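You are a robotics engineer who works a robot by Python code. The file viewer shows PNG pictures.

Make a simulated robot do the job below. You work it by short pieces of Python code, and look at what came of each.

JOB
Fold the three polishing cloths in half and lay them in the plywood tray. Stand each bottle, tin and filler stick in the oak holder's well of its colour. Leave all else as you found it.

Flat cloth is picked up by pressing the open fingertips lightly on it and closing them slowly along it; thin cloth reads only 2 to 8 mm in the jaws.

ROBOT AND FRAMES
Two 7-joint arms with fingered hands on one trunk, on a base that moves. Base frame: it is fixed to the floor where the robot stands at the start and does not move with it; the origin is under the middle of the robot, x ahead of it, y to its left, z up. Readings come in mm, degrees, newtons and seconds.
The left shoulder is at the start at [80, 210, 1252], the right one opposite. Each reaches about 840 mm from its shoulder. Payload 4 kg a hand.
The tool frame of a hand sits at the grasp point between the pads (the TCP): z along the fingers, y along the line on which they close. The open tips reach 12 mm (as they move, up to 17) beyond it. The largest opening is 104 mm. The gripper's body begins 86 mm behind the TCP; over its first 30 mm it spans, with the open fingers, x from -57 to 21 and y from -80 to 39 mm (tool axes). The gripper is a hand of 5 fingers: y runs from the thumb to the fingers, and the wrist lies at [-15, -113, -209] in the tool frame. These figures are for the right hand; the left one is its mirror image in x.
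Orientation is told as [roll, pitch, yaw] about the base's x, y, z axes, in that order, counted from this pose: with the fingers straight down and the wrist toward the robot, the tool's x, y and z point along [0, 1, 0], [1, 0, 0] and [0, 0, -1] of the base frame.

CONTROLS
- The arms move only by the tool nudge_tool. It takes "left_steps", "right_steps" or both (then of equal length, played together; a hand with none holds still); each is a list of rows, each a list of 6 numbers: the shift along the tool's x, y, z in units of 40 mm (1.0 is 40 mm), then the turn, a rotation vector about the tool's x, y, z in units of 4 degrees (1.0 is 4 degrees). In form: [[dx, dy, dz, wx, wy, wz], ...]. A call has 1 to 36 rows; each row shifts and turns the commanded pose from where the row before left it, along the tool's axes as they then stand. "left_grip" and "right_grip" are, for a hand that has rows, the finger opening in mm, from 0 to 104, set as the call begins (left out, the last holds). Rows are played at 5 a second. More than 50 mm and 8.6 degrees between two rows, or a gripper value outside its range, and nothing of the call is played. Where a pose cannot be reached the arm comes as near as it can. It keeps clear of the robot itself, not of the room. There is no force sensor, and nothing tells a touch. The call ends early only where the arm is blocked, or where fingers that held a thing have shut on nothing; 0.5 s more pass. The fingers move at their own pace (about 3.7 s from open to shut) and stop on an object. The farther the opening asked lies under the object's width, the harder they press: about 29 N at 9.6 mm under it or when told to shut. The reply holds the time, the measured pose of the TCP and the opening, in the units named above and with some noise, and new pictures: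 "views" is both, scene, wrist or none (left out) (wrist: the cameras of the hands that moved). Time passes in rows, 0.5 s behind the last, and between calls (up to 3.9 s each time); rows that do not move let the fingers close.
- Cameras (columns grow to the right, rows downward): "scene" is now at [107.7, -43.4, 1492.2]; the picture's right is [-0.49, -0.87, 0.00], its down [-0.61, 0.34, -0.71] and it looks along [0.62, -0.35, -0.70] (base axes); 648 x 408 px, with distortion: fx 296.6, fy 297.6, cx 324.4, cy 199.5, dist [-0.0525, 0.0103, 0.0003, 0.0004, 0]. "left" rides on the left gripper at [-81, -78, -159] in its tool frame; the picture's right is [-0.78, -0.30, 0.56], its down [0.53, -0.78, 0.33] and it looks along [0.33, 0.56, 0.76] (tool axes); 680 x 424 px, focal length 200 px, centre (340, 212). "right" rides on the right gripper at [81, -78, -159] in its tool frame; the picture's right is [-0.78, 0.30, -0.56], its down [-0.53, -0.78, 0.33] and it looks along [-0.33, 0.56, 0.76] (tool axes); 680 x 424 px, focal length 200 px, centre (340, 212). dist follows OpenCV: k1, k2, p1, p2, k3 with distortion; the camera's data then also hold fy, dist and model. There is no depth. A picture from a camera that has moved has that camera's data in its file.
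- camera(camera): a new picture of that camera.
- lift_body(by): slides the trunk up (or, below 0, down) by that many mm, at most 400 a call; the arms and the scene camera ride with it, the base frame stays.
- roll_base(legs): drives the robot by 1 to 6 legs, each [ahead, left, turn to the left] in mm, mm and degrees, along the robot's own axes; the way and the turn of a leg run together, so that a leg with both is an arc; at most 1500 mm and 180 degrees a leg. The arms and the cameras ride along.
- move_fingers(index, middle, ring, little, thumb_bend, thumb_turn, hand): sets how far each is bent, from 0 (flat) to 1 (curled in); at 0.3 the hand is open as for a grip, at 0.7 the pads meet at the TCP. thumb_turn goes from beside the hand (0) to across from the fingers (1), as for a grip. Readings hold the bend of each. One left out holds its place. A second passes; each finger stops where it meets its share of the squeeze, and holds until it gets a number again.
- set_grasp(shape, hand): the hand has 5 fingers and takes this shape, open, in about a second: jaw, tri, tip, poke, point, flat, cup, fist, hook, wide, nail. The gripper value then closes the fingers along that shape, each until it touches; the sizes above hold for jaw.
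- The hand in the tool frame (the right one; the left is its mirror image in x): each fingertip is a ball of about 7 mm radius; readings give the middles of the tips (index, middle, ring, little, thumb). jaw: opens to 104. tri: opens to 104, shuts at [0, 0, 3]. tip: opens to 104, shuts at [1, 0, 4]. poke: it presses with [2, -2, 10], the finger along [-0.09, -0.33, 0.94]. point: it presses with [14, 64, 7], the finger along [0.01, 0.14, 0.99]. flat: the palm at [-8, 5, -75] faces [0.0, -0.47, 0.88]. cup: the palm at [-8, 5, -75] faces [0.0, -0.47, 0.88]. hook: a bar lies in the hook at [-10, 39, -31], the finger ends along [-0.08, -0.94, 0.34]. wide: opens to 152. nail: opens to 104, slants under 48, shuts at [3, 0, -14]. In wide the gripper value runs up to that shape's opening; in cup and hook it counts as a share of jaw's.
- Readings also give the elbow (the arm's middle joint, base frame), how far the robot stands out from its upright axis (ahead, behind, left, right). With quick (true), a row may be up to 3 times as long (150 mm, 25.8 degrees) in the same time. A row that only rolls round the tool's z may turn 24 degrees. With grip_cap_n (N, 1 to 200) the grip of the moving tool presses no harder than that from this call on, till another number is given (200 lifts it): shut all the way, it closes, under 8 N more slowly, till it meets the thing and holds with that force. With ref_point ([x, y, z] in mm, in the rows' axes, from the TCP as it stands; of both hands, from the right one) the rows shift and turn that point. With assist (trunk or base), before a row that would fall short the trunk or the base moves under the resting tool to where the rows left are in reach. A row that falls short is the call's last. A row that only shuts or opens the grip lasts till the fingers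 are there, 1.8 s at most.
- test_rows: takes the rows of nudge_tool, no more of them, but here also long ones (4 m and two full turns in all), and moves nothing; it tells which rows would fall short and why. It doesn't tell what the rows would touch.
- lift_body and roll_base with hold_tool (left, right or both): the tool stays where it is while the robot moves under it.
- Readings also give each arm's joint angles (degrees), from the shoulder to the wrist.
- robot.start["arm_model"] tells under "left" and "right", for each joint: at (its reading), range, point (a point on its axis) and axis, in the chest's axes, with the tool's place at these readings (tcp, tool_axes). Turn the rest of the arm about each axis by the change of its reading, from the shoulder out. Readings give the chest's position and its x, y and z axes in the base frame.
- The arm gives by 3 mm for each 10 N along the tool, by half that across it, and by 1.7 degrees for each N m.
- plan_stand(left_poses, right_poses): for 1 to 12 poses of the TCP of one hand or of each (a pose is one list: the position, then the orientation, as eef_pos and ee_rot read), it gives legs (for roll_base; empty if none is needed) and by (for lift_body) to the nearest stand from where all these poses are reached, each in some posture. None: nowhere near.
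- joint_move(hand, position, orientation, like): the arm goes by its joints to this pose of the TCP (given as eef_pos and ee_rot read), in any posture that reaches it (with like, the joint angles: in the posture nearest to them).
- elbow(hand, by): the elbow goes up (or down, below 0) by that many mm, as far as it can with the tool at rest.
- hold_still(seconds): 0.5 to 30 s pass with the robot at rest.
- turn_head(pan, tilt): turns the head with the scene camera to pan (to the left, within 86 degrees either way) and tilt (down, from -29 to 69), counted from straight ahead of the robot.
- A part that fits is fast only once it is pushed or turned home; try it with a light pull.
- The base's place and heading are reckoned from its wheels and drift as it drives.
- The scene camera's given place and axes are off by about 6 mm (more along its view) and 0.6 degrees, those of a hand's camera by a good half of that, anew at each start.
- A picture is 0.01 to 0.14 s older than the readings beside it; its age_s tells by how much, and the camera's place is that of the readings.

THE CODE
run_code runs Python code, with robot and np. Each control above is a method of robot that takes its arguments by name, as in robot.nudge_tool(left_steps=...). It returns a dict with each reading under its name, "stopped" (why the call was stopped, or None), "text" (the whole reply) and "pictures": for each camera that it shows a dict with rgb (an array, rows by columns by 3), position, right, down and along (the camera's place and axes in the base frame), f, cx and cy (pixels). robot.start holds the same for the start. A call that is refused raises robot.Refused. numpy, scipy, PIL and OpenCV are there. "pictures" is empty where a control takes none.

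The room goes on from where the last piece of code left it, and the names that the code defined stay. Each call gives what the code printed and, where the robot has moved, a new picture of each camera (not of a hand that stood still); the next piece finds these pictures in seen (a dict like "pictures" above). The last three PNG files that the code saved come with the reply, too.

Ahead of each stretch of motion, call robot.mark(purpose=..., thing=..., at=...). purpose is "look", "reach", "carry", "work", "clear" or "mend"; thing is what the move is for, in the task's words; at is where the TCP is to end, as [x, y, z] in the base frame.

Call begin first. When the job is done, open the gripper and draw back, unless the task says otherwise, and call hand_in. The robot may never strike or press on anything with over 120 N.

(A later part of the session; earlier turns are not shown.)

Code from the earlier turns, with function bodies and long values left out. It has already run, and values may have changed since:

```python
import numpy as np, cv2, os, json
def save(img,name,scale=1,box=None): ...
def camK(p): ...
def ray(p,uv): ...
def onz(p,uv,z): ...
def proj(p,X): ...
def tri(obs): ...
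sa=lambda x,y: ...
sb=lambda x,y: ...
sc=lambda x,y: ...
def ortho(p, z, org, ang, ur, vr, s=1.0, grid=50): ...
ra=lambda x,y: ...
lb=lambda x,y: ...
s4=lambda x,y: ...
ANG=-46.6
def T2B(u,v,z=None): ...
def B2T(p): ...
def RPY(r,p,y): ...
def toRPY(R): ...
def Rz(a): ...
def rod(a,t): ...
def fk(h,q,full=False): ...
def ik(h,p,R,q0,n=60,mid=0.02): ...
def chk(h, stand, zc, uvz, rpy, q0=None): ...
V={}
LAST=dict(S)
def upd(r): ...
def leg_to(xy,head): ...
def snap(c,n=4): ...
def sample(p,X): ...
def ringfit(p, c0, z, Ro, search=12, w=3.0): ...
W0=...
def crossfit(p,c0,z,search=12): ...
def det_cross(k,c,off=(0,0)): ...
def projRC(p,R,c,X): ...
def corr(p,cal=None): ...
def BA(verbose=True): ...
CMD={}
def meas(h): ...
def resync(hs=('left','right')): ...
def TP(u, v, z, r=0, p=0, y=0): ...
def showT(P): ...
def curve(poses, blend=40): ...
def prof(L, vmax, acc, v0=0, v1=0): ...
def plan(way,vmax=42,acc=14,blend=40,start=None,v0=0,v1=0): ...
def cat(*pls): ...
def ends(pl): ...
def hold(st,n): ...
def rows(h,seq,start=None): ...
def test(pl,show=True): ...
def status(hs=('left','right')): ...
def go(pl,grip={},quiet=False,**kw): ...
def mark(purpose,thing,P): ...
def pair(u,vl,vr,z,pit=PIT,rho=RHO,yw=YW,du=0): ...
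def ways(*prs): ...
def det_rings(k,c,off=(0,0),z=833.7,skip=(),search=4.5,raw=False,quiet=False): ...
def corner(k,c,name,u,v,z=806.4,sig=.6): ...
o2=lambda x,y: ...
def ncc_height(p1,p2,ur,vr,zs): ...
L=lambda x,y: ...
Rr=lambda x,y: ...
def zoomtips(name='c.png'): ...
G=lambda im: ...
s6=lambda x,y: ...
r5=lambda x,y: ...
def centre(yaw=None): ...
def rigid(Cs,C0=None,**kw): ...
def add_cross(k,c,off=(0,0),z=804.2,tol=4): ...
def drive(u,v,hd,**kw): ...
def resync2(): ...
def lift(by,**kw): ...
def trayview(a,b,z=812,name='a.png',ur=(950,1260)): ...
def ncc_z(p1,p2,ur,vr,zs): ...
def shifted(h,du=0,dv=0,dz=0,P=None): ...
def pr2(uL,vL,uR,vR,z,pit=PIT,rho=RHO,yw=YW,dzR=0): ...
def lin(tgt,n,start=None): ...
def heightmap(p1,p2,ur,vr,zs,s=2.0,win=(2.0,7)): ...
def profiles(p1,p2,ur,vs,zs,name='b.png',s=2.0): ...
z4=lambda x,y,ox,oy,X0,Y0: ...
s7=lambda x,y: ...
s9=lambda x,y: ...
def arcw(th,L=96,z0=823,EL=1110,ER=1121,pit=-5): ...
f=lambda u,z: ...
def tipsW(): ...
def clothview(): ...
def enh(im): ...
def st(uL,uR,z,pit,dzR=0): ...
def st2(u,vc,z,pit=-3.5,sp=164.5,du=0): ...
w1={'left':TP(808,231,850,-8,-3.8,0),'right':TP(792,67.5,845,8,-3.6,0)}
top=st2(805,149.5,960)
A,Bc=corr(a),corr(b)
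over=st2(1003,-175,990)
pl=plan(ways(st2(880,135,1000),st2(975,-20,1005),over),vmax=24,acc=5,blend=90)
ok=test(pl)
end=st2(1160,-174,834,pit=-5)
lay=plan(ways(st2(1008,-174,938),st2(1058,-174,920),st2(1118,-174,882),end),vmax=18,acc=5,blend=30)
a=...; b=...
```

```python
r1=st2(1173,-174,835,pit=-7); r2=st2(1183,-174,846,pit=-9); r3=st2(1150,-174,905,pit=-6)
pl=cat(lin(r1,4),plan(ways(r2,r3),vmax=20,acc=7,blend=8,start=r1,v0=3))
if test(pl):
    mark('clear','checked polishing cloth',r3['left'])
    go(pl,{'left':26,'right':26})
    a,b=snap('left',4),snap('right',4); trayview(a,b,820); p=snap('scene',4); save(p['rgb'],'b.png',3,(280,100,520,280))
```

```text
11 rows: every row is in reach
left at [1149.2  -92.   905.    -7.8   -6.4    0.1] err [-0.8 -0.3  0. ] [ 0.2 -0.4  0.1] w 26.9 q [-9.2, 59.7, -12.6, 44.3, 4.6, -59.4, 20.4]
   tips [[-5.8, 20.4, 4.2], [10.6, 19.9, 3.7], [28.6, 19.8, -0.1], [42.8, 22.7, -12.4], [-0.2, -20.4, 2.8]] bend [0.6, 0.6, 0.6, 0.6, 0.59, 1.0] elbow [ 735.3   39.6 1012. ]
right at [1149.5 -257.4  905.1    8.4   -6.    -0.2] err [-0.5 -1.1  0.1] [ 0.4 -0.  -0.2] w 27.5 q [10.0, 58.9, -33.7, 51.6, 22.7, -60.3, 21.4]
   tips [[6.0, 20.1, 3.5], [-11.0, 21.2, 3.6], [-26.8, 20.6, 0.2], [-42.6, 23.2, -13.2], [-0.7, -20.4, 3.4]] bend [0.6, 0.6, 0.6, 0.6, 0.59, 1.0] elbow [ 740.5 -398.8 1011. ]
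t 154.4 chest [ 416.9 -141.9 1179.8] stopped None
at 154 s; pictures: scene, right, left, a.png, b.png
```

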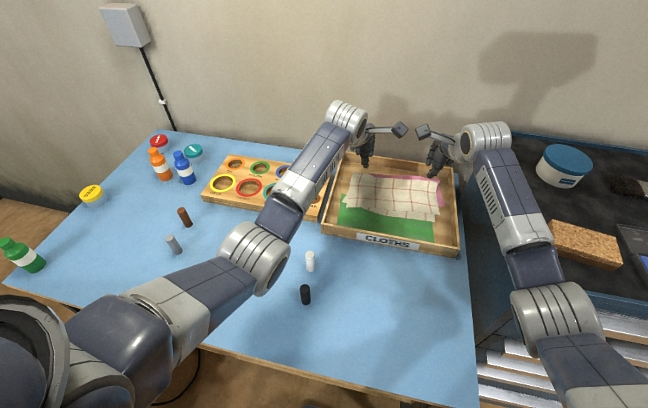

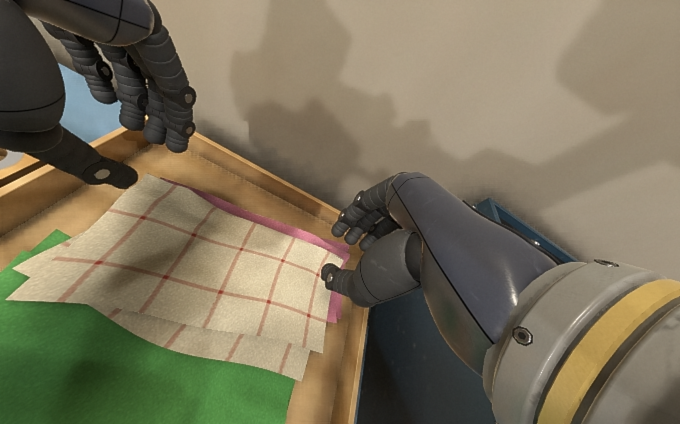

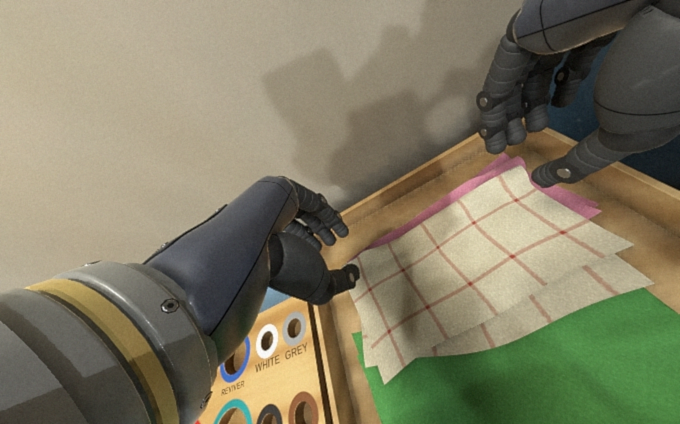

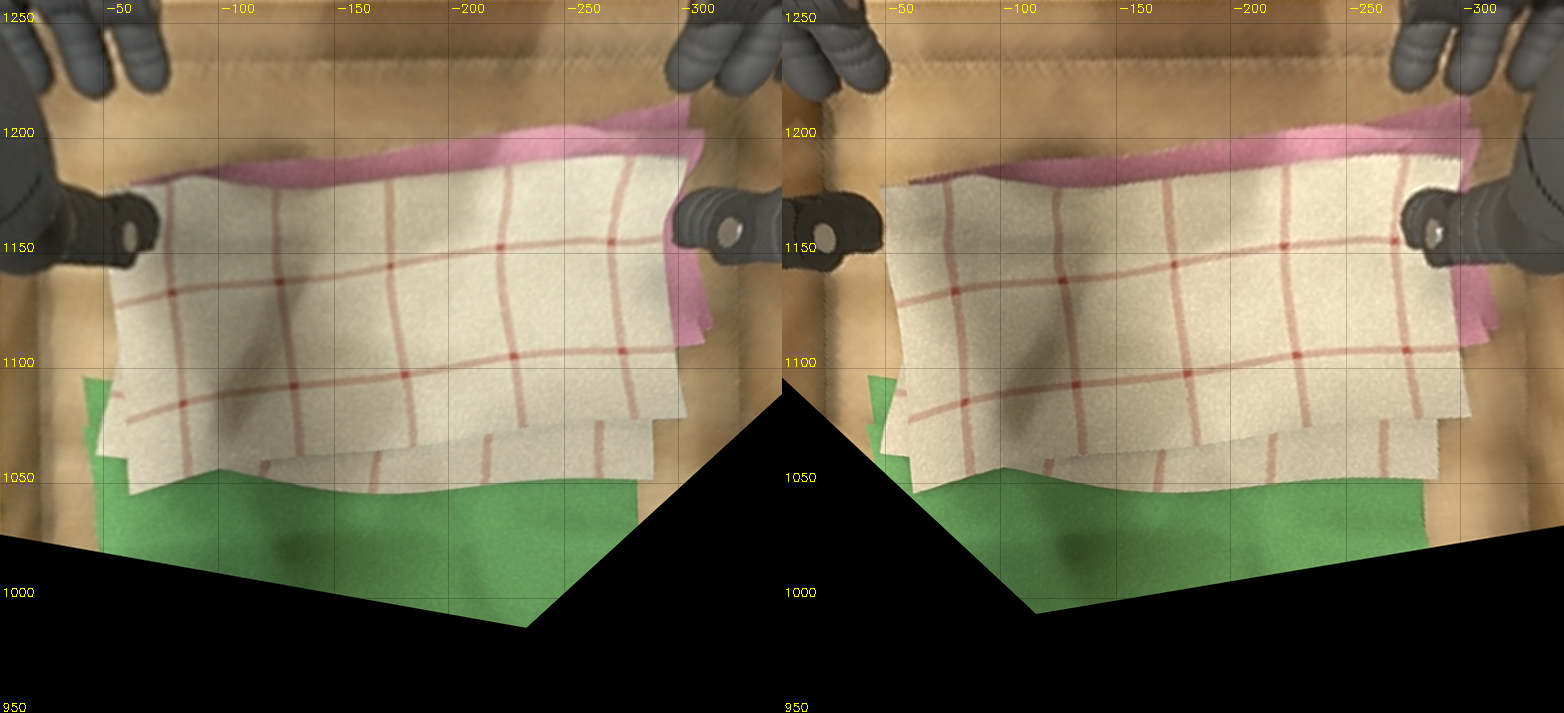

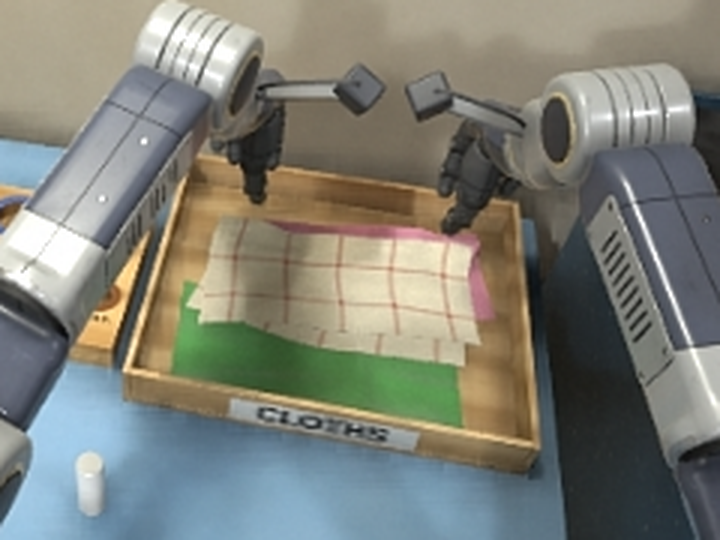

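```python
ITEMS0={'white':(853,-13,855),'black':(776,-25,855),'grey':(818,312,855),'brown':(897,331,855),'blue':(1042,420,902),'orange':(1040,497,902),'green':(693,627,902),'teal':(1135,447,836),'red':(1155,595,836),'yellow':(900,635,836)}
WZ={'white':865,'black':865,'grey':865,'brown':865,'blue':912,'orange':912,'green':912,'teal':846,'red':846,'yellow':846}
print(W0)
for stand,zc in[((412,65,-28),1181),((412,70,-25),1150),((412,70,-20),1130)]:
    sh=np.array(stand[:2])+Rz(stand[2])[:2,:2]@[0,210]; print('STAND',stand,zc,sh)
    for n,X in ITEMS0.items():
        out=[]
        for P in(X,(X[0],X[1],X[2]+70),(*W0[n][:2],WZ[n]),(*W0[n][:2],WZ[n]+60)):
            yw=np.degrees(np.arctan2(P[1]-sh[1],P[0]-sh[0]))
            q,e,a_,el=chk('left',stand,zc,P,(0,-2,yw),[yw-stand[2],30,0,90,0,-90,15])
            out.append('y%4.0f e%4.1f q1%4.0f q4%4.0f q6%5.0f elz%5.0f|'%(yw,e,q[0],q[3],q[5],el[2]))
        print('%7s'%n,*out)
```

```text
{'orange': (1120.7, 299, 28.5), 'green': (np.float64(1121.8193236141385), np.float64(218.93974891522333), 28.476), 'blue': (np.float64(1122.6970760688807), np.float64(138.95480614758094), 28.476), 'white': (np.float64(1123.0176158941567), np.float64(80.07522520342809), 18.6111), 'grey': (np.float64(1123.4748678307687), np.float64(34.066914462048885), 18.6111), 'yellow': (np.float64(1037.271055655028), np.float64(297.7074200929859), 35.595), 'red': (np.float64(1038.2432383104215), np.float64(217.63725548199864), 35.595), 'teal': (np.float64(1039.2139688429174), np.float64(137.6748144165868), 35.595), 'black': (np.float64(1040.1923607472436), np.float64(78.7648795146647), 18.6111), 'brown': (np.float64(1041.0469612222116), np.float64(32.84845879833563), 18.6111)}
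STAND (412, 65, -28) 1181 [510.6 250.4]
  white y -38 e 0.0 q1  -7 q4 120 q6  -84 elz  880| y -38 e 0.0 q1  -7 q4 125 q6 -101 elz  886| y -16 e 0.0 q1  18 q4  74 q6  -74 elz  934| y -16 e 0.0 q1  18 q4  78 q6  -83 elz  954|
  black y -46 e 0.0 q1 -17 q4 129 q6  -83 elz  886| y -46 e 0.0 q1 -18 q4 134 q6 -103 elz  881| y -18 e 0.0 q1  16 q4  95 q6  -81 elz  902| y -18 e 0.0 q1  16 q4  98 q6  -92 elz  919|
   grey y  11 e 0.0 q1  47 q4 136 q6  -81 elz  902| y  11 e 0.0 q1  51 q4 143 q6 -105 elz  881| y -19 e 0.0 q1  13 q4  71 q6  -73 elz  941| y -19 e 0.0 q1  13 q4  74 q6  -81 elz  961|
  brown y  12 e 0.0 q1  49 q4 123 q6  -85 elz  881| y  12 e 0.0 q1  52 q4 128 q6 -103 elz  884| y -22 e 0.0 q1  11 q4  91 q6  -80 elz  907| y -22 e 0.0 q1  11 q4  94 q6  -90 elz  924|
   blue y  18 e 0.0 q1  54 q4  90 q6  -86 elz  922| y  18 e 0.0 q1  55 q4  92 q6  -97 elz  949| y -10 e 0.0 q1  24 q4  80 q6  -83 elz  943| y -10 e 0.0 q1  24 q4  81 q6  -91 elz  968|
 orange y  25 e 0.0 q1  59 q4  81 q6  -83 elz  937| y  25 e 0.0 q1  60 q4  83 q6  -93 elz  966| y   5 e 0.0 q1  41 q4  80 q6  -83 elz  943| y   5 e 0.0 q1  41 q4  81 q6  -91 elz  968|
  green y  64 e 0.0 q1  73 q4 108 q6  -94 elz  914| y  64 e 0.0 q1  73 q4 110 q6 -105 elz  958| y  -3 e 0.0 q1  33 q4  82 q6  -83 elz  940| y  -3 e 0.0 q1  33 q4  83 q6  -92 elz  965|
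   teal y  17 e 0.0 q1  53 q4  59 q6  -65 elz  953| y  17 e 0.0 q1  53 q4  64 q6  -75 elz  973| y -12 e 0.0 q1  23 q4  96 q6  -79 elz  894| y -12 e 0.0 q1  23 q4 100 q6  -90 elz  908|
    red y  28 e 0.0 q1  64 q4  16 q6  -46 elz 1050| y  28 e 0.0 q1  63 q4  26 q6  -58 elz 1059| y  -4 e 0.0 q1  33 q4  98 q6  -79 elz  892| y  -4 e 0.0 q1  33 q4 102 q6  -91 elz  905|
 yellow y  45 e 0.0 q1  70 q4  80 q6  -74 elz  920| y  45 e 0.0 q1  70 q4  84 q6  -85 elz  939| y   5 e 0.0 q1  42 q4  96 q6  -79 elz  894| y   5 e 0.0 q1  43 q4 100 q6  -90 elz  908|
STAND (412, 70, -25) 1150 [500.7 260.3]
  white y -38 e 0.0 q1 -11 q4 120 q6  -91 elz  851| y -38 e 0.0 q1 -11 q4 123 q6 -108 elz  868| y -16 e 0.0 q1  14 q4  73 q6  -78 elz  918| y -16 e 0.0 q1  14 q4  75 q6  -86 elz  942|
  black y -46 e 0.0 q1 -21 q4 129 q6  -92 elz  849| y -46 e 0.0 q1 -22 q4 133 q6 -112 elz  859| y -19 e 0.0 q1  12 q4  94 q6  -86 elz  882| y -19 e 0.0 q1  12 q4  96 q6  -96 elz  904|
   grey y   9 e 0.0 q1  44 q4 139 q6  -91 elz  859| y   9 e 0.0 q1 102 q4 144 q6 -113 elz  857| y -20 e 0.0 q1   9 q4  69 q6  -76 elz  926| y -20 e 0.0 q1   9 q4  71 q6  -84 elz  950|
  brown y  10 e 0.0 q1  45 q4 125 q6  -93 elz  850| y  10 e 0.0 q1  50 q4 128 q6 -111 elz  863| y -23 e 0.0 q1   7 q4  90 q6  -84 elz  889| y -23 e 0.0 q1   7 q4  92 q6  -94 elz  911|
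   blue y  16 e 0.0 q1  50 q4  91 q6  -91 elz  902| y  16 e 0.0 q1  52 q4  91 q6 -101 elz  936| y -11 e 0.0 q1  20 q4  78 q6  -86 elz  929| y -11 e 0.0 q1  20 q4  79 q6  -94 elz  959|
 orange y  24 e 0.0 q1  56 q4  83 q6  -87 elz  917| y  24 e 0.0 q1  57 q4  83 q6  -97 elz  950| y   4 e 0.0 q1  36 q4  79 q6  -87 elz  927| y   4 e 0.0 q1  37 q4  80 q6  -94 elz  957|
  green y  62 e 0.0 q1  72 q4 111 q6 -101 elz  889| y  62 e 0.0 q1 104 q4 112 q6 -113 elz  905| y  -4 e 0.0 q1  28 q4  81 q6  -87 elz  925| y  -4 e 0.0 q1  29 q4  81 q6  -95 elz  955|
   teal y  16 e 0.0 q1  49 q4  61 q6  -69 elz  931| y  16 e 0.0 q1  49 q4  64 q6  -79 elz  955| y -13 e 0.0 q1  19 q4  96 q6  -84 elz  872| y -13 e 0.0 q1  19 q4  99 q6  -94 elz  891|
    red y  27 e 0.0 q1  59 q4  22 q6  -52 elz 1019| y  27 e 0.0 q1  59 q4  28 q6  -62 elz 1038| y  -5 e 0.0 q1  28 q4  98 q6  -85 elz  869| y  -5 e 0.0 q1  29 q4 101 q6  -95 elz  888|
 yellow y  43 e 0.0 q1  68 q4  84 q6  -79 elz  892| y  43 e 0.0 q1  69 q4  87 q6  -90 elz  915| y   4 e 0.0 q1  38 q4  97 q6  -84 elz  871| y   4 e 0.0 q1  39 q4 100 q6  -95 elz  889|
STAND (412, 70, -20) 1130 [483.8 267.3]
  white y -37 e 0.0 q1 -16 q4 117 q6  -95 elz  837| y -37 e 0.0 q1 -16 q4 119 q6 -111 elz  861| y -16 e 0.0 q1   8 q4  69 q6  -78 elz  915| y -16 e 0.0 q1   8 q4  70 q6  -86 elz  941|
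  black y -45 e 0.0 q1 -26 q4 127 q6  -97 elz  831| y -45 e 0.0 q1 -67 q4 129 q6 -111 elz  869| y -19 e 0.0 q1   6 q4  91 q6  -87 elz  876| y -19 e 0.0 q1   6 q4  92 q6  -97 elz  901|
   grey y   8 e 0.0 q1  38 q4 139 q6  -98 elz  832| y   8 e 0.0 q1  98 q4 142 q6 -113 elz  868| y -20 e 0.0 q1   3 q4  64 q6  -76 elz  925| y -20 e 0.0 q1   3 q4  66 q6  -84 elz  951|
  brown y   9 e 0.0 q1  40 q4 124 q6  -97 elz  832| y   9 e 0.0 q1  65 q4 127 q6 -112 elz  860| y -23 e 0.0 q1   1 q4  86 q6  -86 elz  883| y -23 e 0.0 q1   1 q4  87 q6  -95 elz  909|
   blue y  15 e 0.0 q1  45 q4  89 q6  -93 elz  894| y  15 e 0.0 q1  46 q4  89 q6 -102 elz  931| y -11 e 0.0 q1  14 q4  74 q6  -86 elz  927| y -11 e 0.0 q1  14 q4  73 q6  -94 elz  959|
 orange y  22 e 0.0 q1  51 q4  81 q6  -89 elz  908| y  22 e 0.0 q1  52 q4  81 q6  -98 elz  945| y   3 e 0.0 q1  30 q4  76 q6  -88 elz  923| y   3 e 0.0 q1  30 q4  76 q6  -95 elz  955|
  green y  60 e 0.0 q1  71 q4 113 q6 -106 elz  869| y  60 e 6.1 q1 105 q4 114 q6 -113 elz  890| y  -4 e 0.0 q1  22 q4  77 q6  -88 elz  922| y  -4 e 0.0 q1  22 q4  76 q6  -95 elz  954|
   teal y  15 e 0.0 q1  43 q4  59 q6  -71 elz  923| y  15 e 0.0 q1  43 q4  62 q6  -80 elz  950| y -13 e 0.0 q1  12 q4  94 q6  -86 elz  863| y -13 e 0.0 q1  13 q4  96 q6  -96 elz  885|
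    red y  26 e 0.0 q1  53 q4  21 q6  -53 elz 1012| y  26 e 0.0 q1  53 q4  26 q6  -62 elz 1034| y  -5 e 0.0 q1  22 q4  96 q6  -87 elz  859| y  -5 e 0.0 q1  23 q4  98 q6  -97 elz  881|
 yellow y  41 e 0.0 q1  65 q4  85 q6  -82 elz  875| y  41 e 0.0 q1  65 q4  88 q6  -93 elz  901| y   3 e 0.0 q1  31 q4  96 q6  -87 elz  860| y   3 e 0.0 q1  32 q4  98 q6  -97 elz  882|
at 154 s; pictures: none, as the robot has not moved
```

```python
x=np.vstack([np.hstack([V[0]['left']['rgb'],V[0]['right']['rgb']]),np.hstack([V[1]['left']['rgb'],V[1]['right']['rgb']]),np.hstack([V[2]['left']['rgb'],V[2]['right']['rgb']])])
save(G(x),'a.png',1.3)
x=np.vstack([np.hstack([V[0]['scene']['rgb'],V[1]['scene']['rgb']]),np.hstack([V[2]['scene']['rgb'],V[7]['scene']['rgb']])])
save(G(x),'b.png',1.4)
```

```text
at 154 s; pictures: a.png, b.png
```

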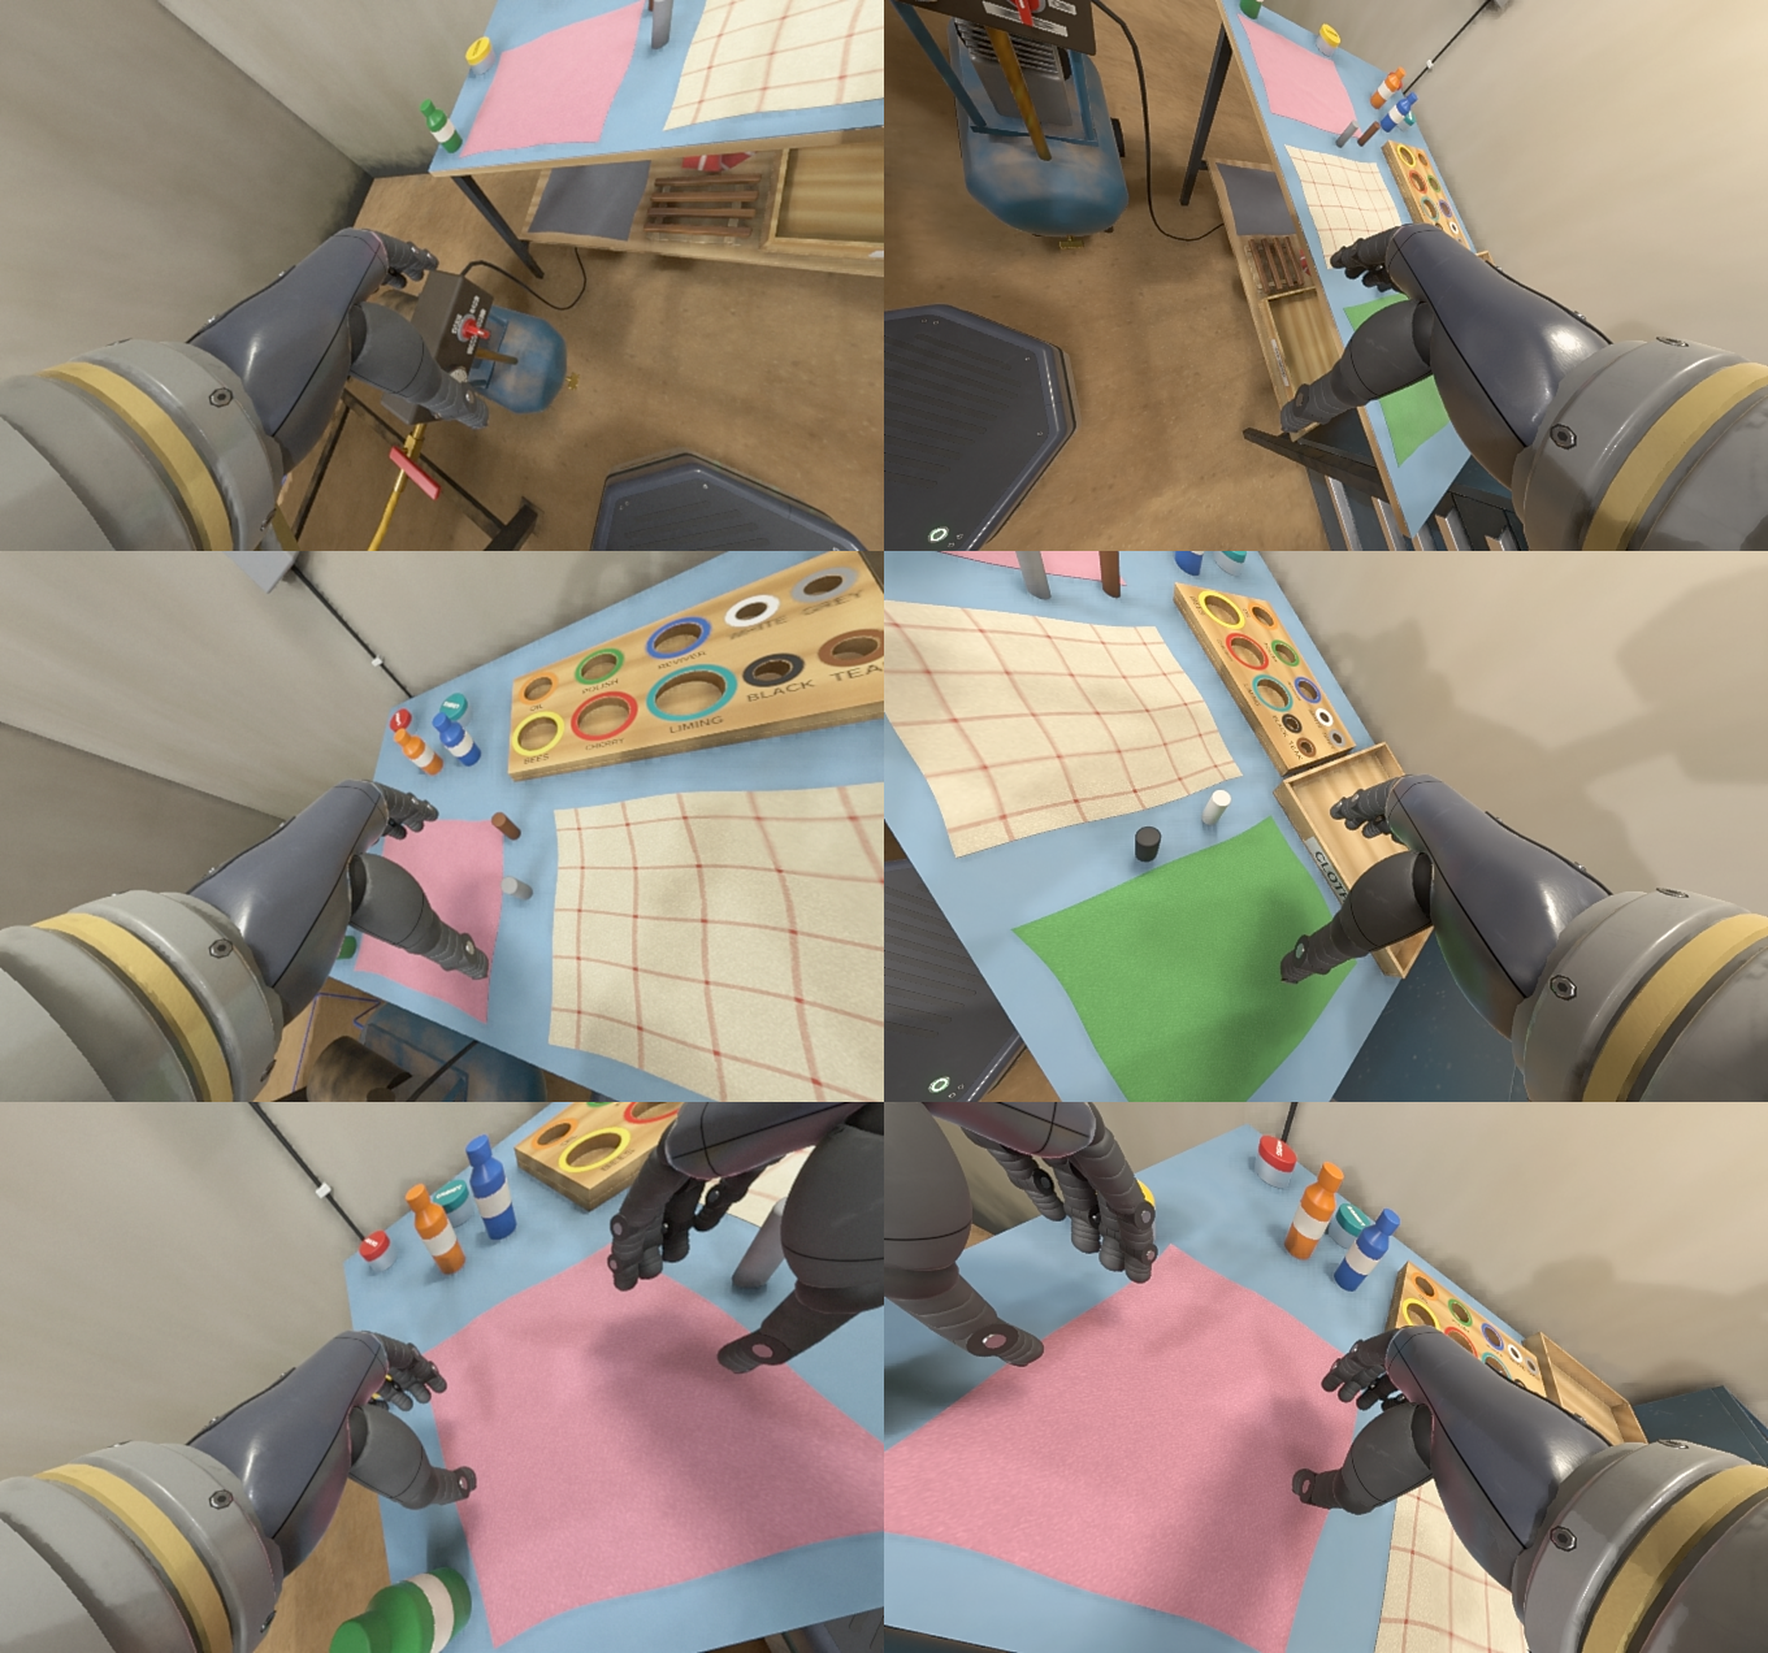

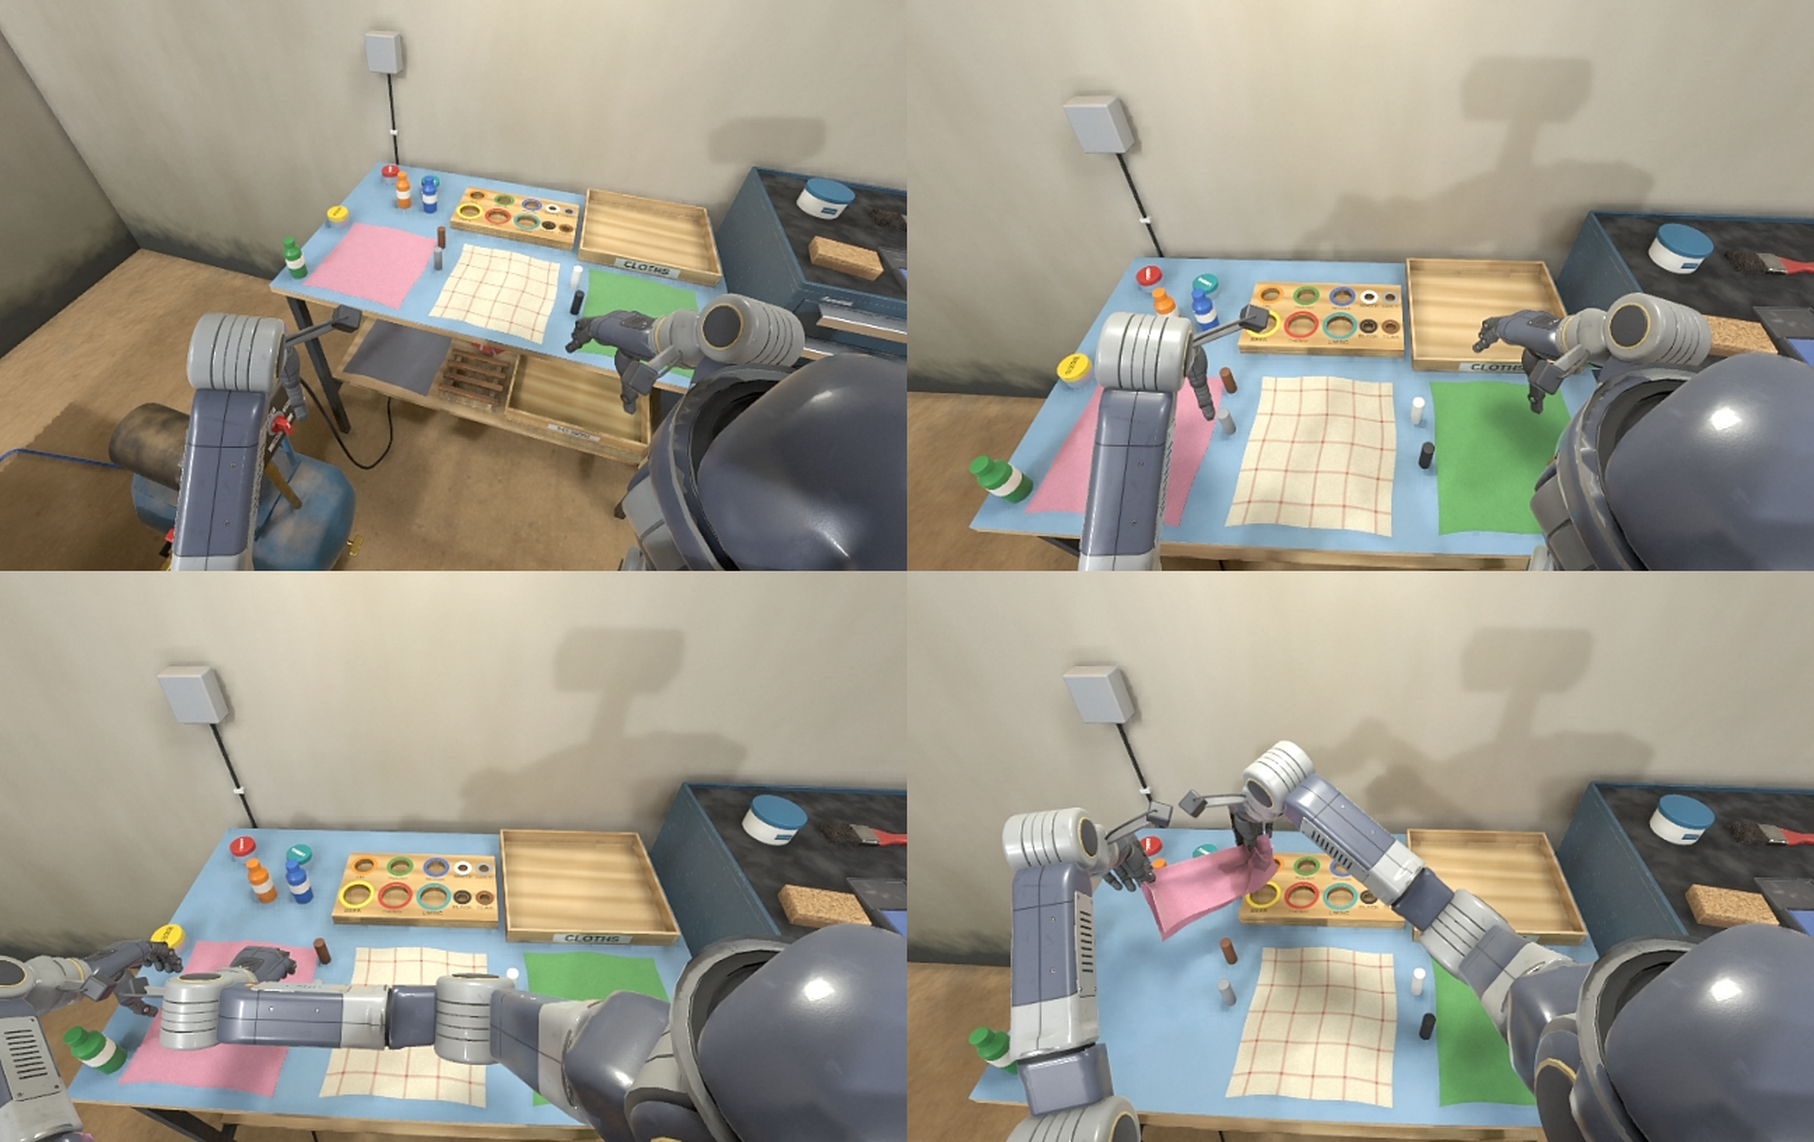

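```python
L0,R0,S0=corr(V[0]['left']),corr(V[0]['right']),corr(V[0]['scene'])
ims=[]
for z in(150,200,250):
    x=ortho(L0,z,(0,0),0,(-100,450),(-400,400),.8,50);y=ortho(R0,z,(0,0),0,(-100,450),(-400,400),.8,50)
    ims.append(np.vstack([x,y]))
save(G(np.hstack(ims)),'a.png')
def t3(*o):
    X=tri(list(o)); print(B2T(X[0]),X[0].round(0),X[1])
# drain valve, shelf corner, cable low point
t3((L0,(573/1.3,381/1.3)),(R0,((1071-884)/1.3,245/1.3)),(S0,(357/1.4,547/1.4)))
t3((L0,(523/1.3,234/1.3)),(R0,((1205-884)/1.3,163/1.3)),(S0,(340/1.4,375/1.4)))
t3((L0,(538/1.3,276/1.3)),(R0,((1184-884)/1.3,204/1.3)),(S0,(342/1.4,431/1.4)))
for z in(0,):
    x=ortho(R0,z,(0,0),ANG,(100,900),(-200,700),1,50); y=ortho(S0,z,(0,0),ANG,(100,900),(-200,700),1,50); save(G(np.hstack([x,y])),'b.png')
```

```text
[302.  389.3 191.4] [490.  48. 191.] [2.3, 1.5, 3.5]
[715.5 647.4 303.2] [962. -75. 303.] [14.5, 17.3, 6.5]
[687.7 695.7 -70.7] [978. -22. -71.] [1.7, 1.4, 1.8]
at 154 s; pictures: a.png, b.png
```

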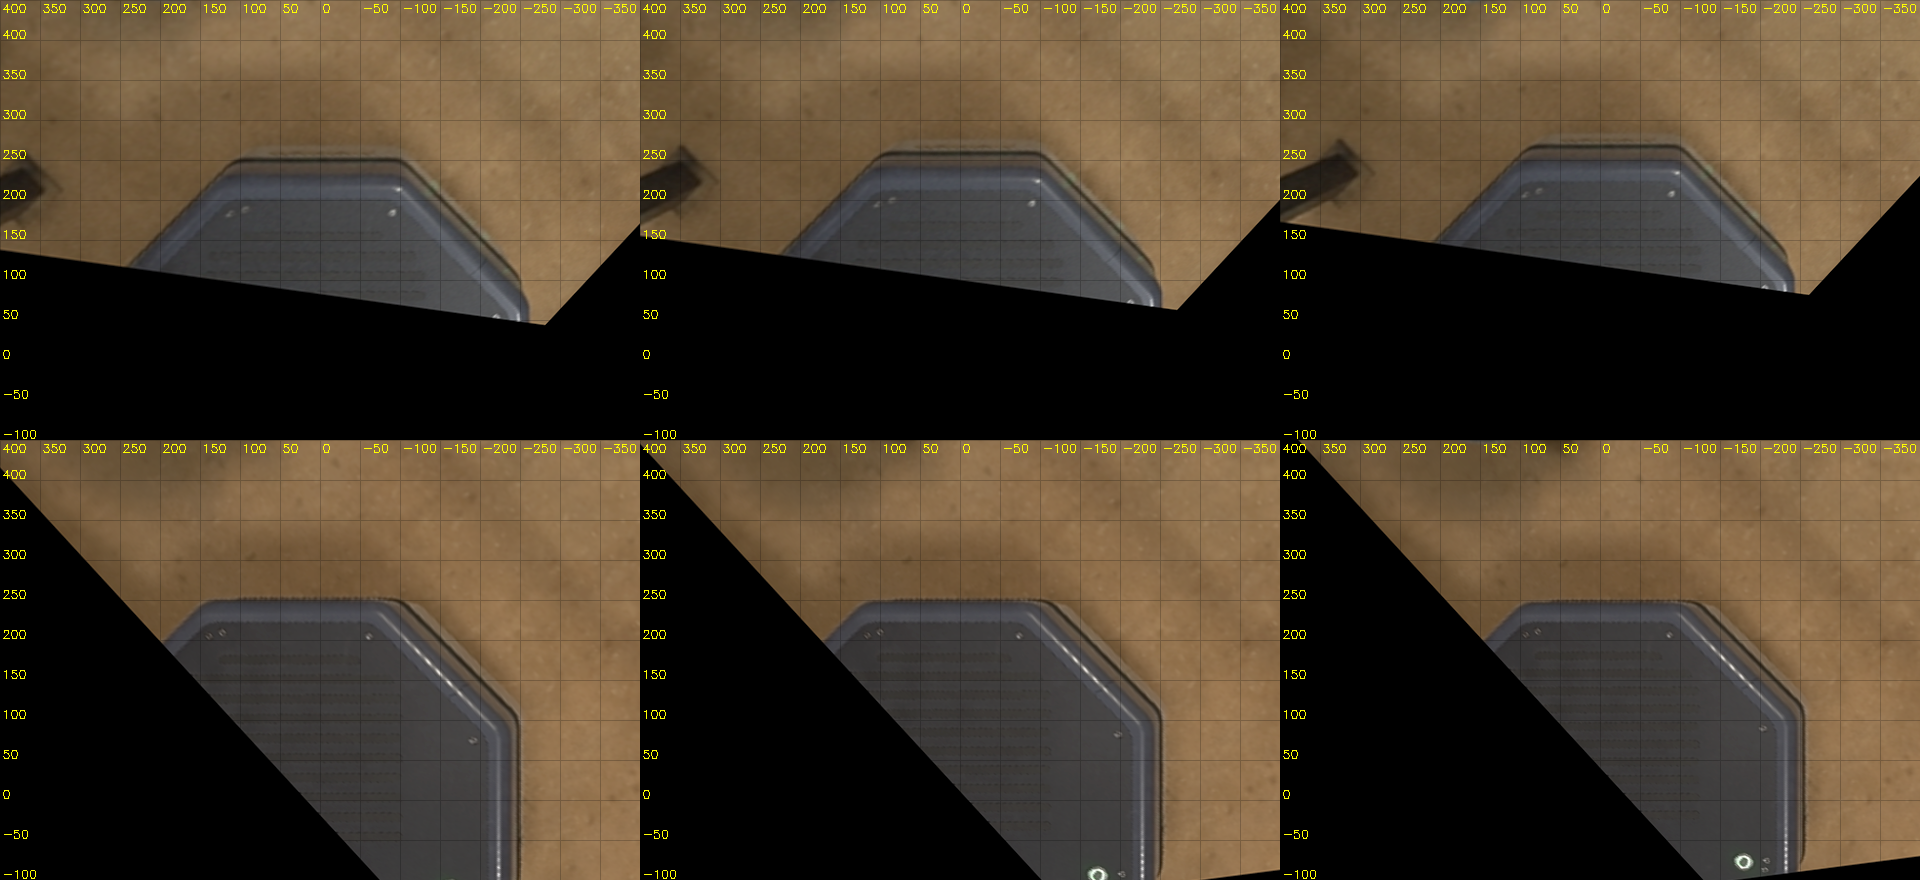

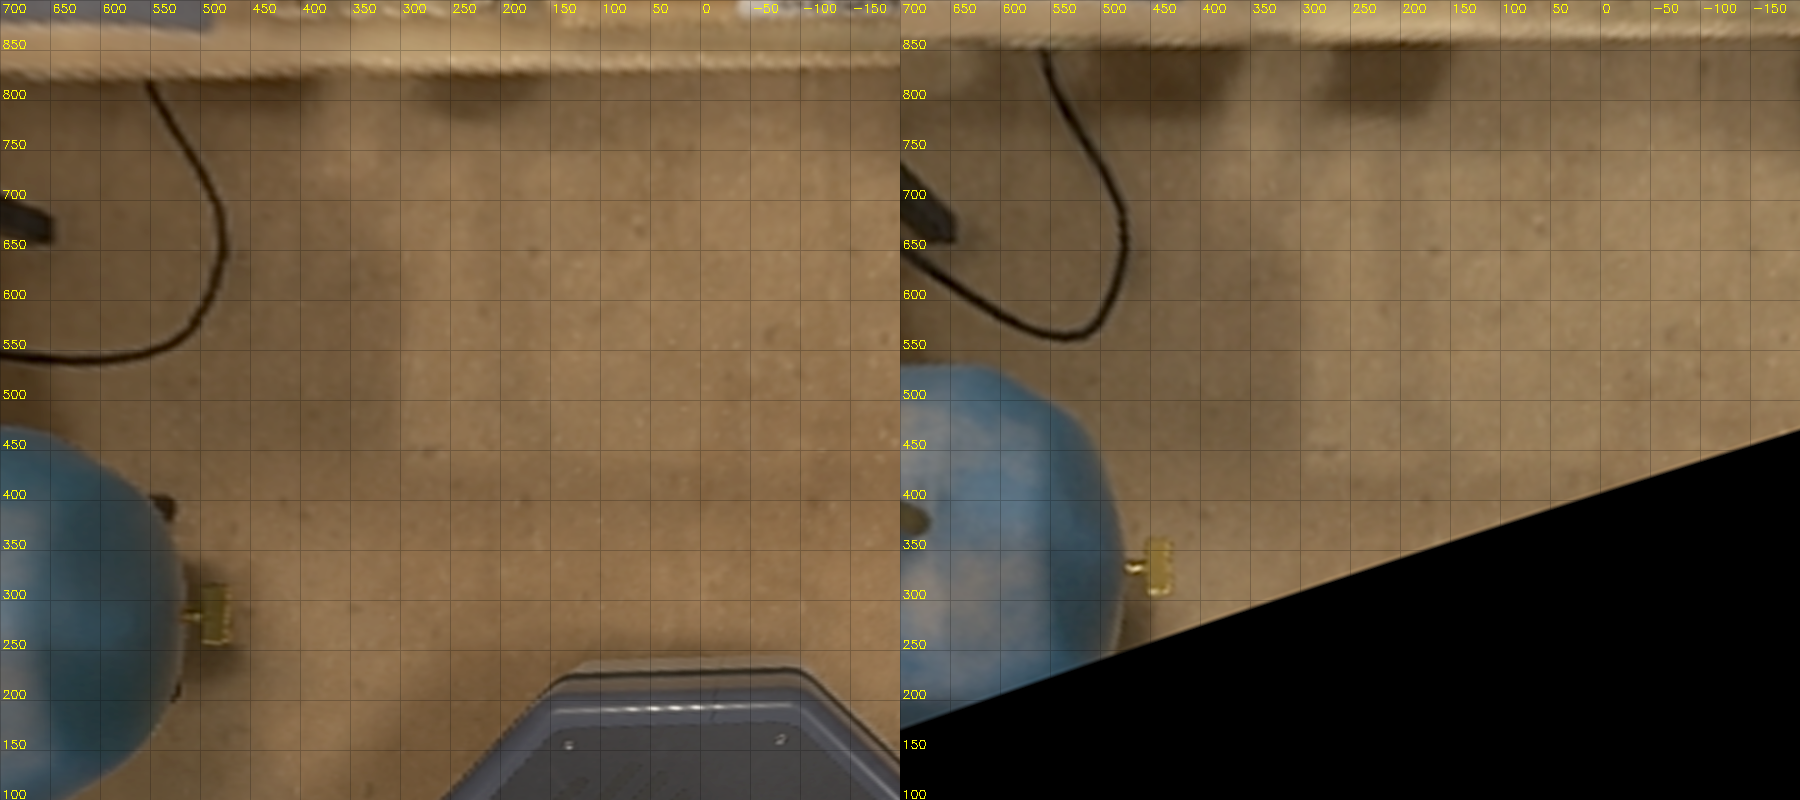

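```python
NS=(415,68,-28)
def predrive(P,ns=NS):
    x0=np.array(LAST['robot x, y, heading']); x1=np.r_[T2B(ns[0],ns[1])[:2],ns[2]+ANG]; Q=Rz(x0[2]-x1[2])
    return Q@(P[0]-[*x1[:2],0])+[*x0[:2],0],Q@P[1]
Lp=TP(850,-11,915,0,0,-32)
tg={'left':predrive(Lp),'right':TP(800,-310,950,0,0,0)}
print(showT(tg['left']))
pl=plan(ways(tg),vmax=40,acc=12)
if test(pl):
    mark('reach','white filler stick',Lp)
    r=upd(robot.set_grasp(shape='tri',hand='left')); status(['left'])
    go(pl,{'left':36})
    drive(*NS); resync()
    r=upd(robot.turn_head(pan=46,tilt=46)); status()
```

```text
Traceback (most recent call last):
  File "code89", line 5, in <module>
    Lp=TP(850,-11,915,0,0,-32)
  File "code14", line 10, in TP
    return T2B(u,v,z),Rz(ANG)@RPY(r,p,y)
                              ~~~^^^^^^^
  File "code6", line 5, in RPY
    def RPY(r,p,y): return Rot.from_euler('xyz',[r,p,y],degrees=True).as_matrix()@R0
                           ~~~~~~~~~~~~~~~~~~~~~~~~~~~~~~~~~~~~~~~~~~~~~~~~~~~~~~^~~
ValueError: matmul: Input operand 1 does not have enough dimensions (has 0, gufunc core with signature (n?,k),(k,m?)->(n?,m?) requires 1)
at 154 s; pictures: none, as the robot has not moved
```

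```python
R0=np.array([[0,1,0],[1,0,0],[0,0,-1.]]).T
import types
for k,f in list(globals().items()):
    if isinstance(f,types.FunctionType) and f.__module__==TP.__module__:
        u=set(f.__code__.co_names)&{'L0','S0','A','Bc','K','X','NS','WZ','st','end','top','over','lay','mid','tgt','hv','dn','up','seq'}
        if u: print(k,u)
print(showT(meas('left')),showT(CMD['left']))
Lp=TP(850,-11,915,0,0,-32)
tg={'left':predrive(Lp),'right':TP(800,-310,950,0,0,0)}
print(showT(tg['left']))
pl=plan(ways(tg),vmax=40,acc=12)
assert abs(showT(meas('left'))[3]+7.8)<.5
if test(pl):
    mark('reach','white filler stick',Lp)
    r=upd(robot.set_grasp(shape='tri',hand='left')); status(['left'])
    go(pl,{'left':36})
    drive(*NS); resync()
    r=upd(robot.turn_head(pan=46,tilt=46)); status()
```

```text
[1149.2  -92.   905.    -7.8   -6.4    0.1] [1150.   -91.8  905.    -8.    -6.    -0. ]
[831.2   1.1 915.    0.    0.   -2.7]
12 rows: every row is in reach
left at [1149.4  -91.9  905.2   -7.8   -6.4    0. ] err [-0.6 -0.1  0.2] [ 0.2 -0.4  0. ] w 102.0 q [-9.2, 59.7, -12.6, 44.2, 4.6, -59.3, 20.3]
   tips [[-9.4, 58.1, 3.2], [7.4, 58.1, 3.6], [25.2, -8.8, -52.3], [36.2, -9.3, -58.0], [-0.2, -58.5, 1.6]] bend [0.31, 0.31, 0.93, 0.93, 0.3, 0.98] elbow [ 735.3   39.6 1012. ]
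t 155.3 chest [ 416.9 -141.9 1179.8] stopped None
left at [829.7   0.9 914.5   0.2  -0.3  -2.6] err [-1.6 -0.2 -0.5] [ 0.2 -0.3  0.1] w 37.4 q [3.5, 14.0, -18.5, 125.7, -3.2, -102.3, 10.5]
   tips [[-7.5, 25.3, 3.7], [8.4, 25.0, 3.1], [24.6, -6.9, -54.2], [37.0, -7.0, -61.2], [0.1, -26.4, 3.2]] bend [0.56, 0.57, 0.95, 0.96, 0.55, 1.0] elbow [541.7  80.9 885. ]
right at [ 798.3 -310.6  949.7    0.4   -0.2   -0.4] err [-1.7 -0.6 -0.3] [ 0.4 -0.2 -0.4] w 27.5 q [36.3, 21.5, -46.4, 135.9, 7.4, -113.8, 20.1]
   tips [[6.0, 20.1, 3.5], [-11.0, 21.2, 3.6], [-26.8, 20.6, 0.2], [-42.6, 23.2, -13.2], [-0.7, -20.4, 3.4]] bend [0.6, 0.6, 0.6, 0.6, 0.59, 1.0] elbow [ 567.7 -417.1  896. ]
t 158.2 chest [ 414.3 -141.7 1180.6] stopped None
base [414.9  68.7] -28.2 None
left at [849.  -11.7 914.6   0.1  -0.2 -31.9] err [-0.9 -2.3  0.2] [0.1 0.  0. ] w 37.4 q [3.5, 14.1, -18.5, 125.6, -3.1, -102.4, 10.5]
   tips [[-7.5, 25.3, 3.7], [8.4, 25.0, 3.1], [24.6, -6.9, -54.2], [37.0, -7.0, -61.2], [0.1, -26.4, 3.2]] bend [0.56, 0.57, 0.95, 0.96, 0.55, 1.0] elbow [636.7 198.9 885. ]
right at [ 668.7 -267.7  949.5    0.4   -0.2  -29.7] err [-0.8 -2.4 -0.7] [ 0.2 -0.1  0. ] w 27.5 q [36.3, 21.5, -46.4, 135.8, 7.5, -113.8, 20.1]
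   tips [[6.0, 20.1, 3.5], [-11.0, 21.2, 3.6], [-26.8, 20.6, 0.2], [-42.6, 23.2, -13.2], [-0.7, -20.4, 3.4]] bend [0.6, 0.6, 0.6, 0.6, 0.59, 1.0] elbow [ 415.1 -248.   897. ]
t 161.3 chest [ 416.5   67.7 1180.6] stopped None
at 161 s; pictures: scene, right, left
```

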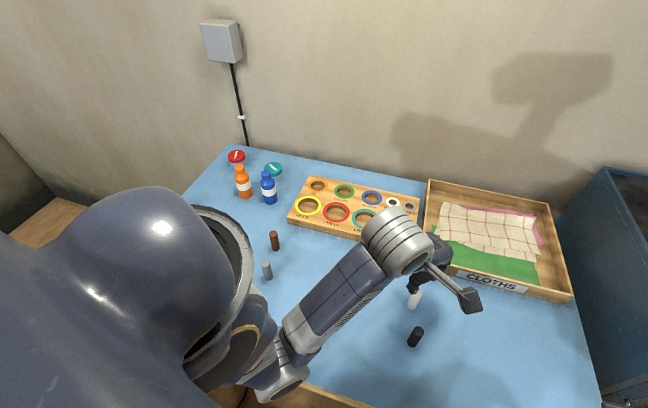

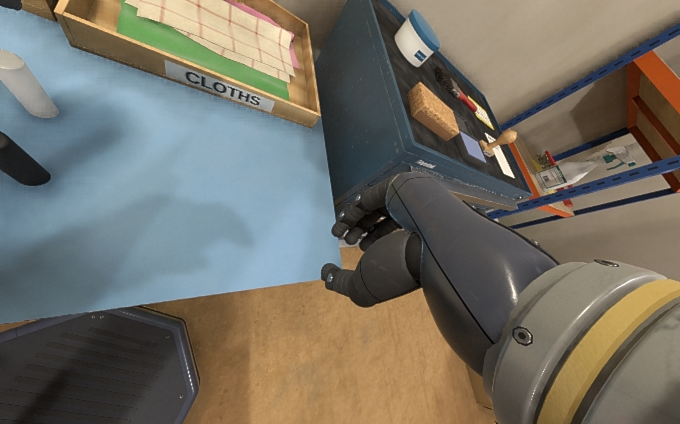

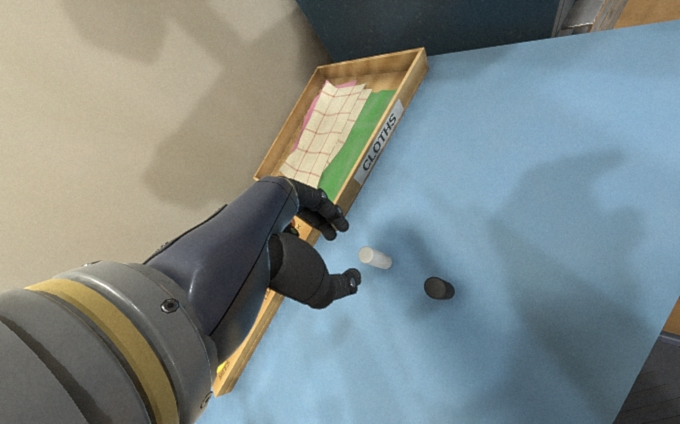

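```python
resync()
V[10]={c:snap(c,6) for c in('scene','left','right')}
o=det_rings(10,'scene',(0,0),z=831.5,search=12,raw=True)
def crop(p,X,half=30,s=8):
    uv=proj(corr(p),X)[0]; x0,y0=int(uv[0]-half),int(uv[1]-half)
    im=np.pad(p['rgb'],((300,300),(300,300),(0,0)))[y0+300:y0+2*half+300,x0+300:x0+2*half+300]
    return cv2.resize(im,None,fx=s,fy=s,interpolation=cv2.INTER_CUBIC)
row1=np.hstack([crop(V[10]['left'],T2B(853,-13,835)),crop(V[10]['left'],T2B(776,-25,835)),crop(V[10]['right'],T2B(853,-13,835),40,6),crop(V[10]['right'],T2B(776,-25,835),40,6)])
row2=np.hstack([crop(V[2]['left'],T2B(1042,420,855),48,5),crop(V[2]['right'],T2B(1040,497,855),48,5),crop(V[2]['right'],T2B(1155,595,825),30,8),crop(V[10]['scene'],T2B(1090,500,850),40,6)])
save(G(np.vstack([row1,row2])),'a.png')
```

```text
10 scene orange [ 1.3 -4.3] 1.0 1.34 42 REJ
10 scene green [ 0.5 -4.3] 0.6 0.46 48 
10 scene blue [-0.  -4.3] 0.4 0.26 48 
10 scene white [-0.5 -4.2] 0.7 0.84 44 REJ
10 scene grey [-9.6 -7.7] 1.3 1.78 29 REJ
10 scene yellow [ 1.3 -3.9] 0.4 0.5 45 
10 scene red [ 0.7 -3.6] 0.3 0.31 48 
10 scene teal [ 0.3 -3.5] 0.2 0.34 30 REJ
10 scene brown [-15.7   5.5] 0.4 1.75 36 REJ
at 161 s; pictures: a.png
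```

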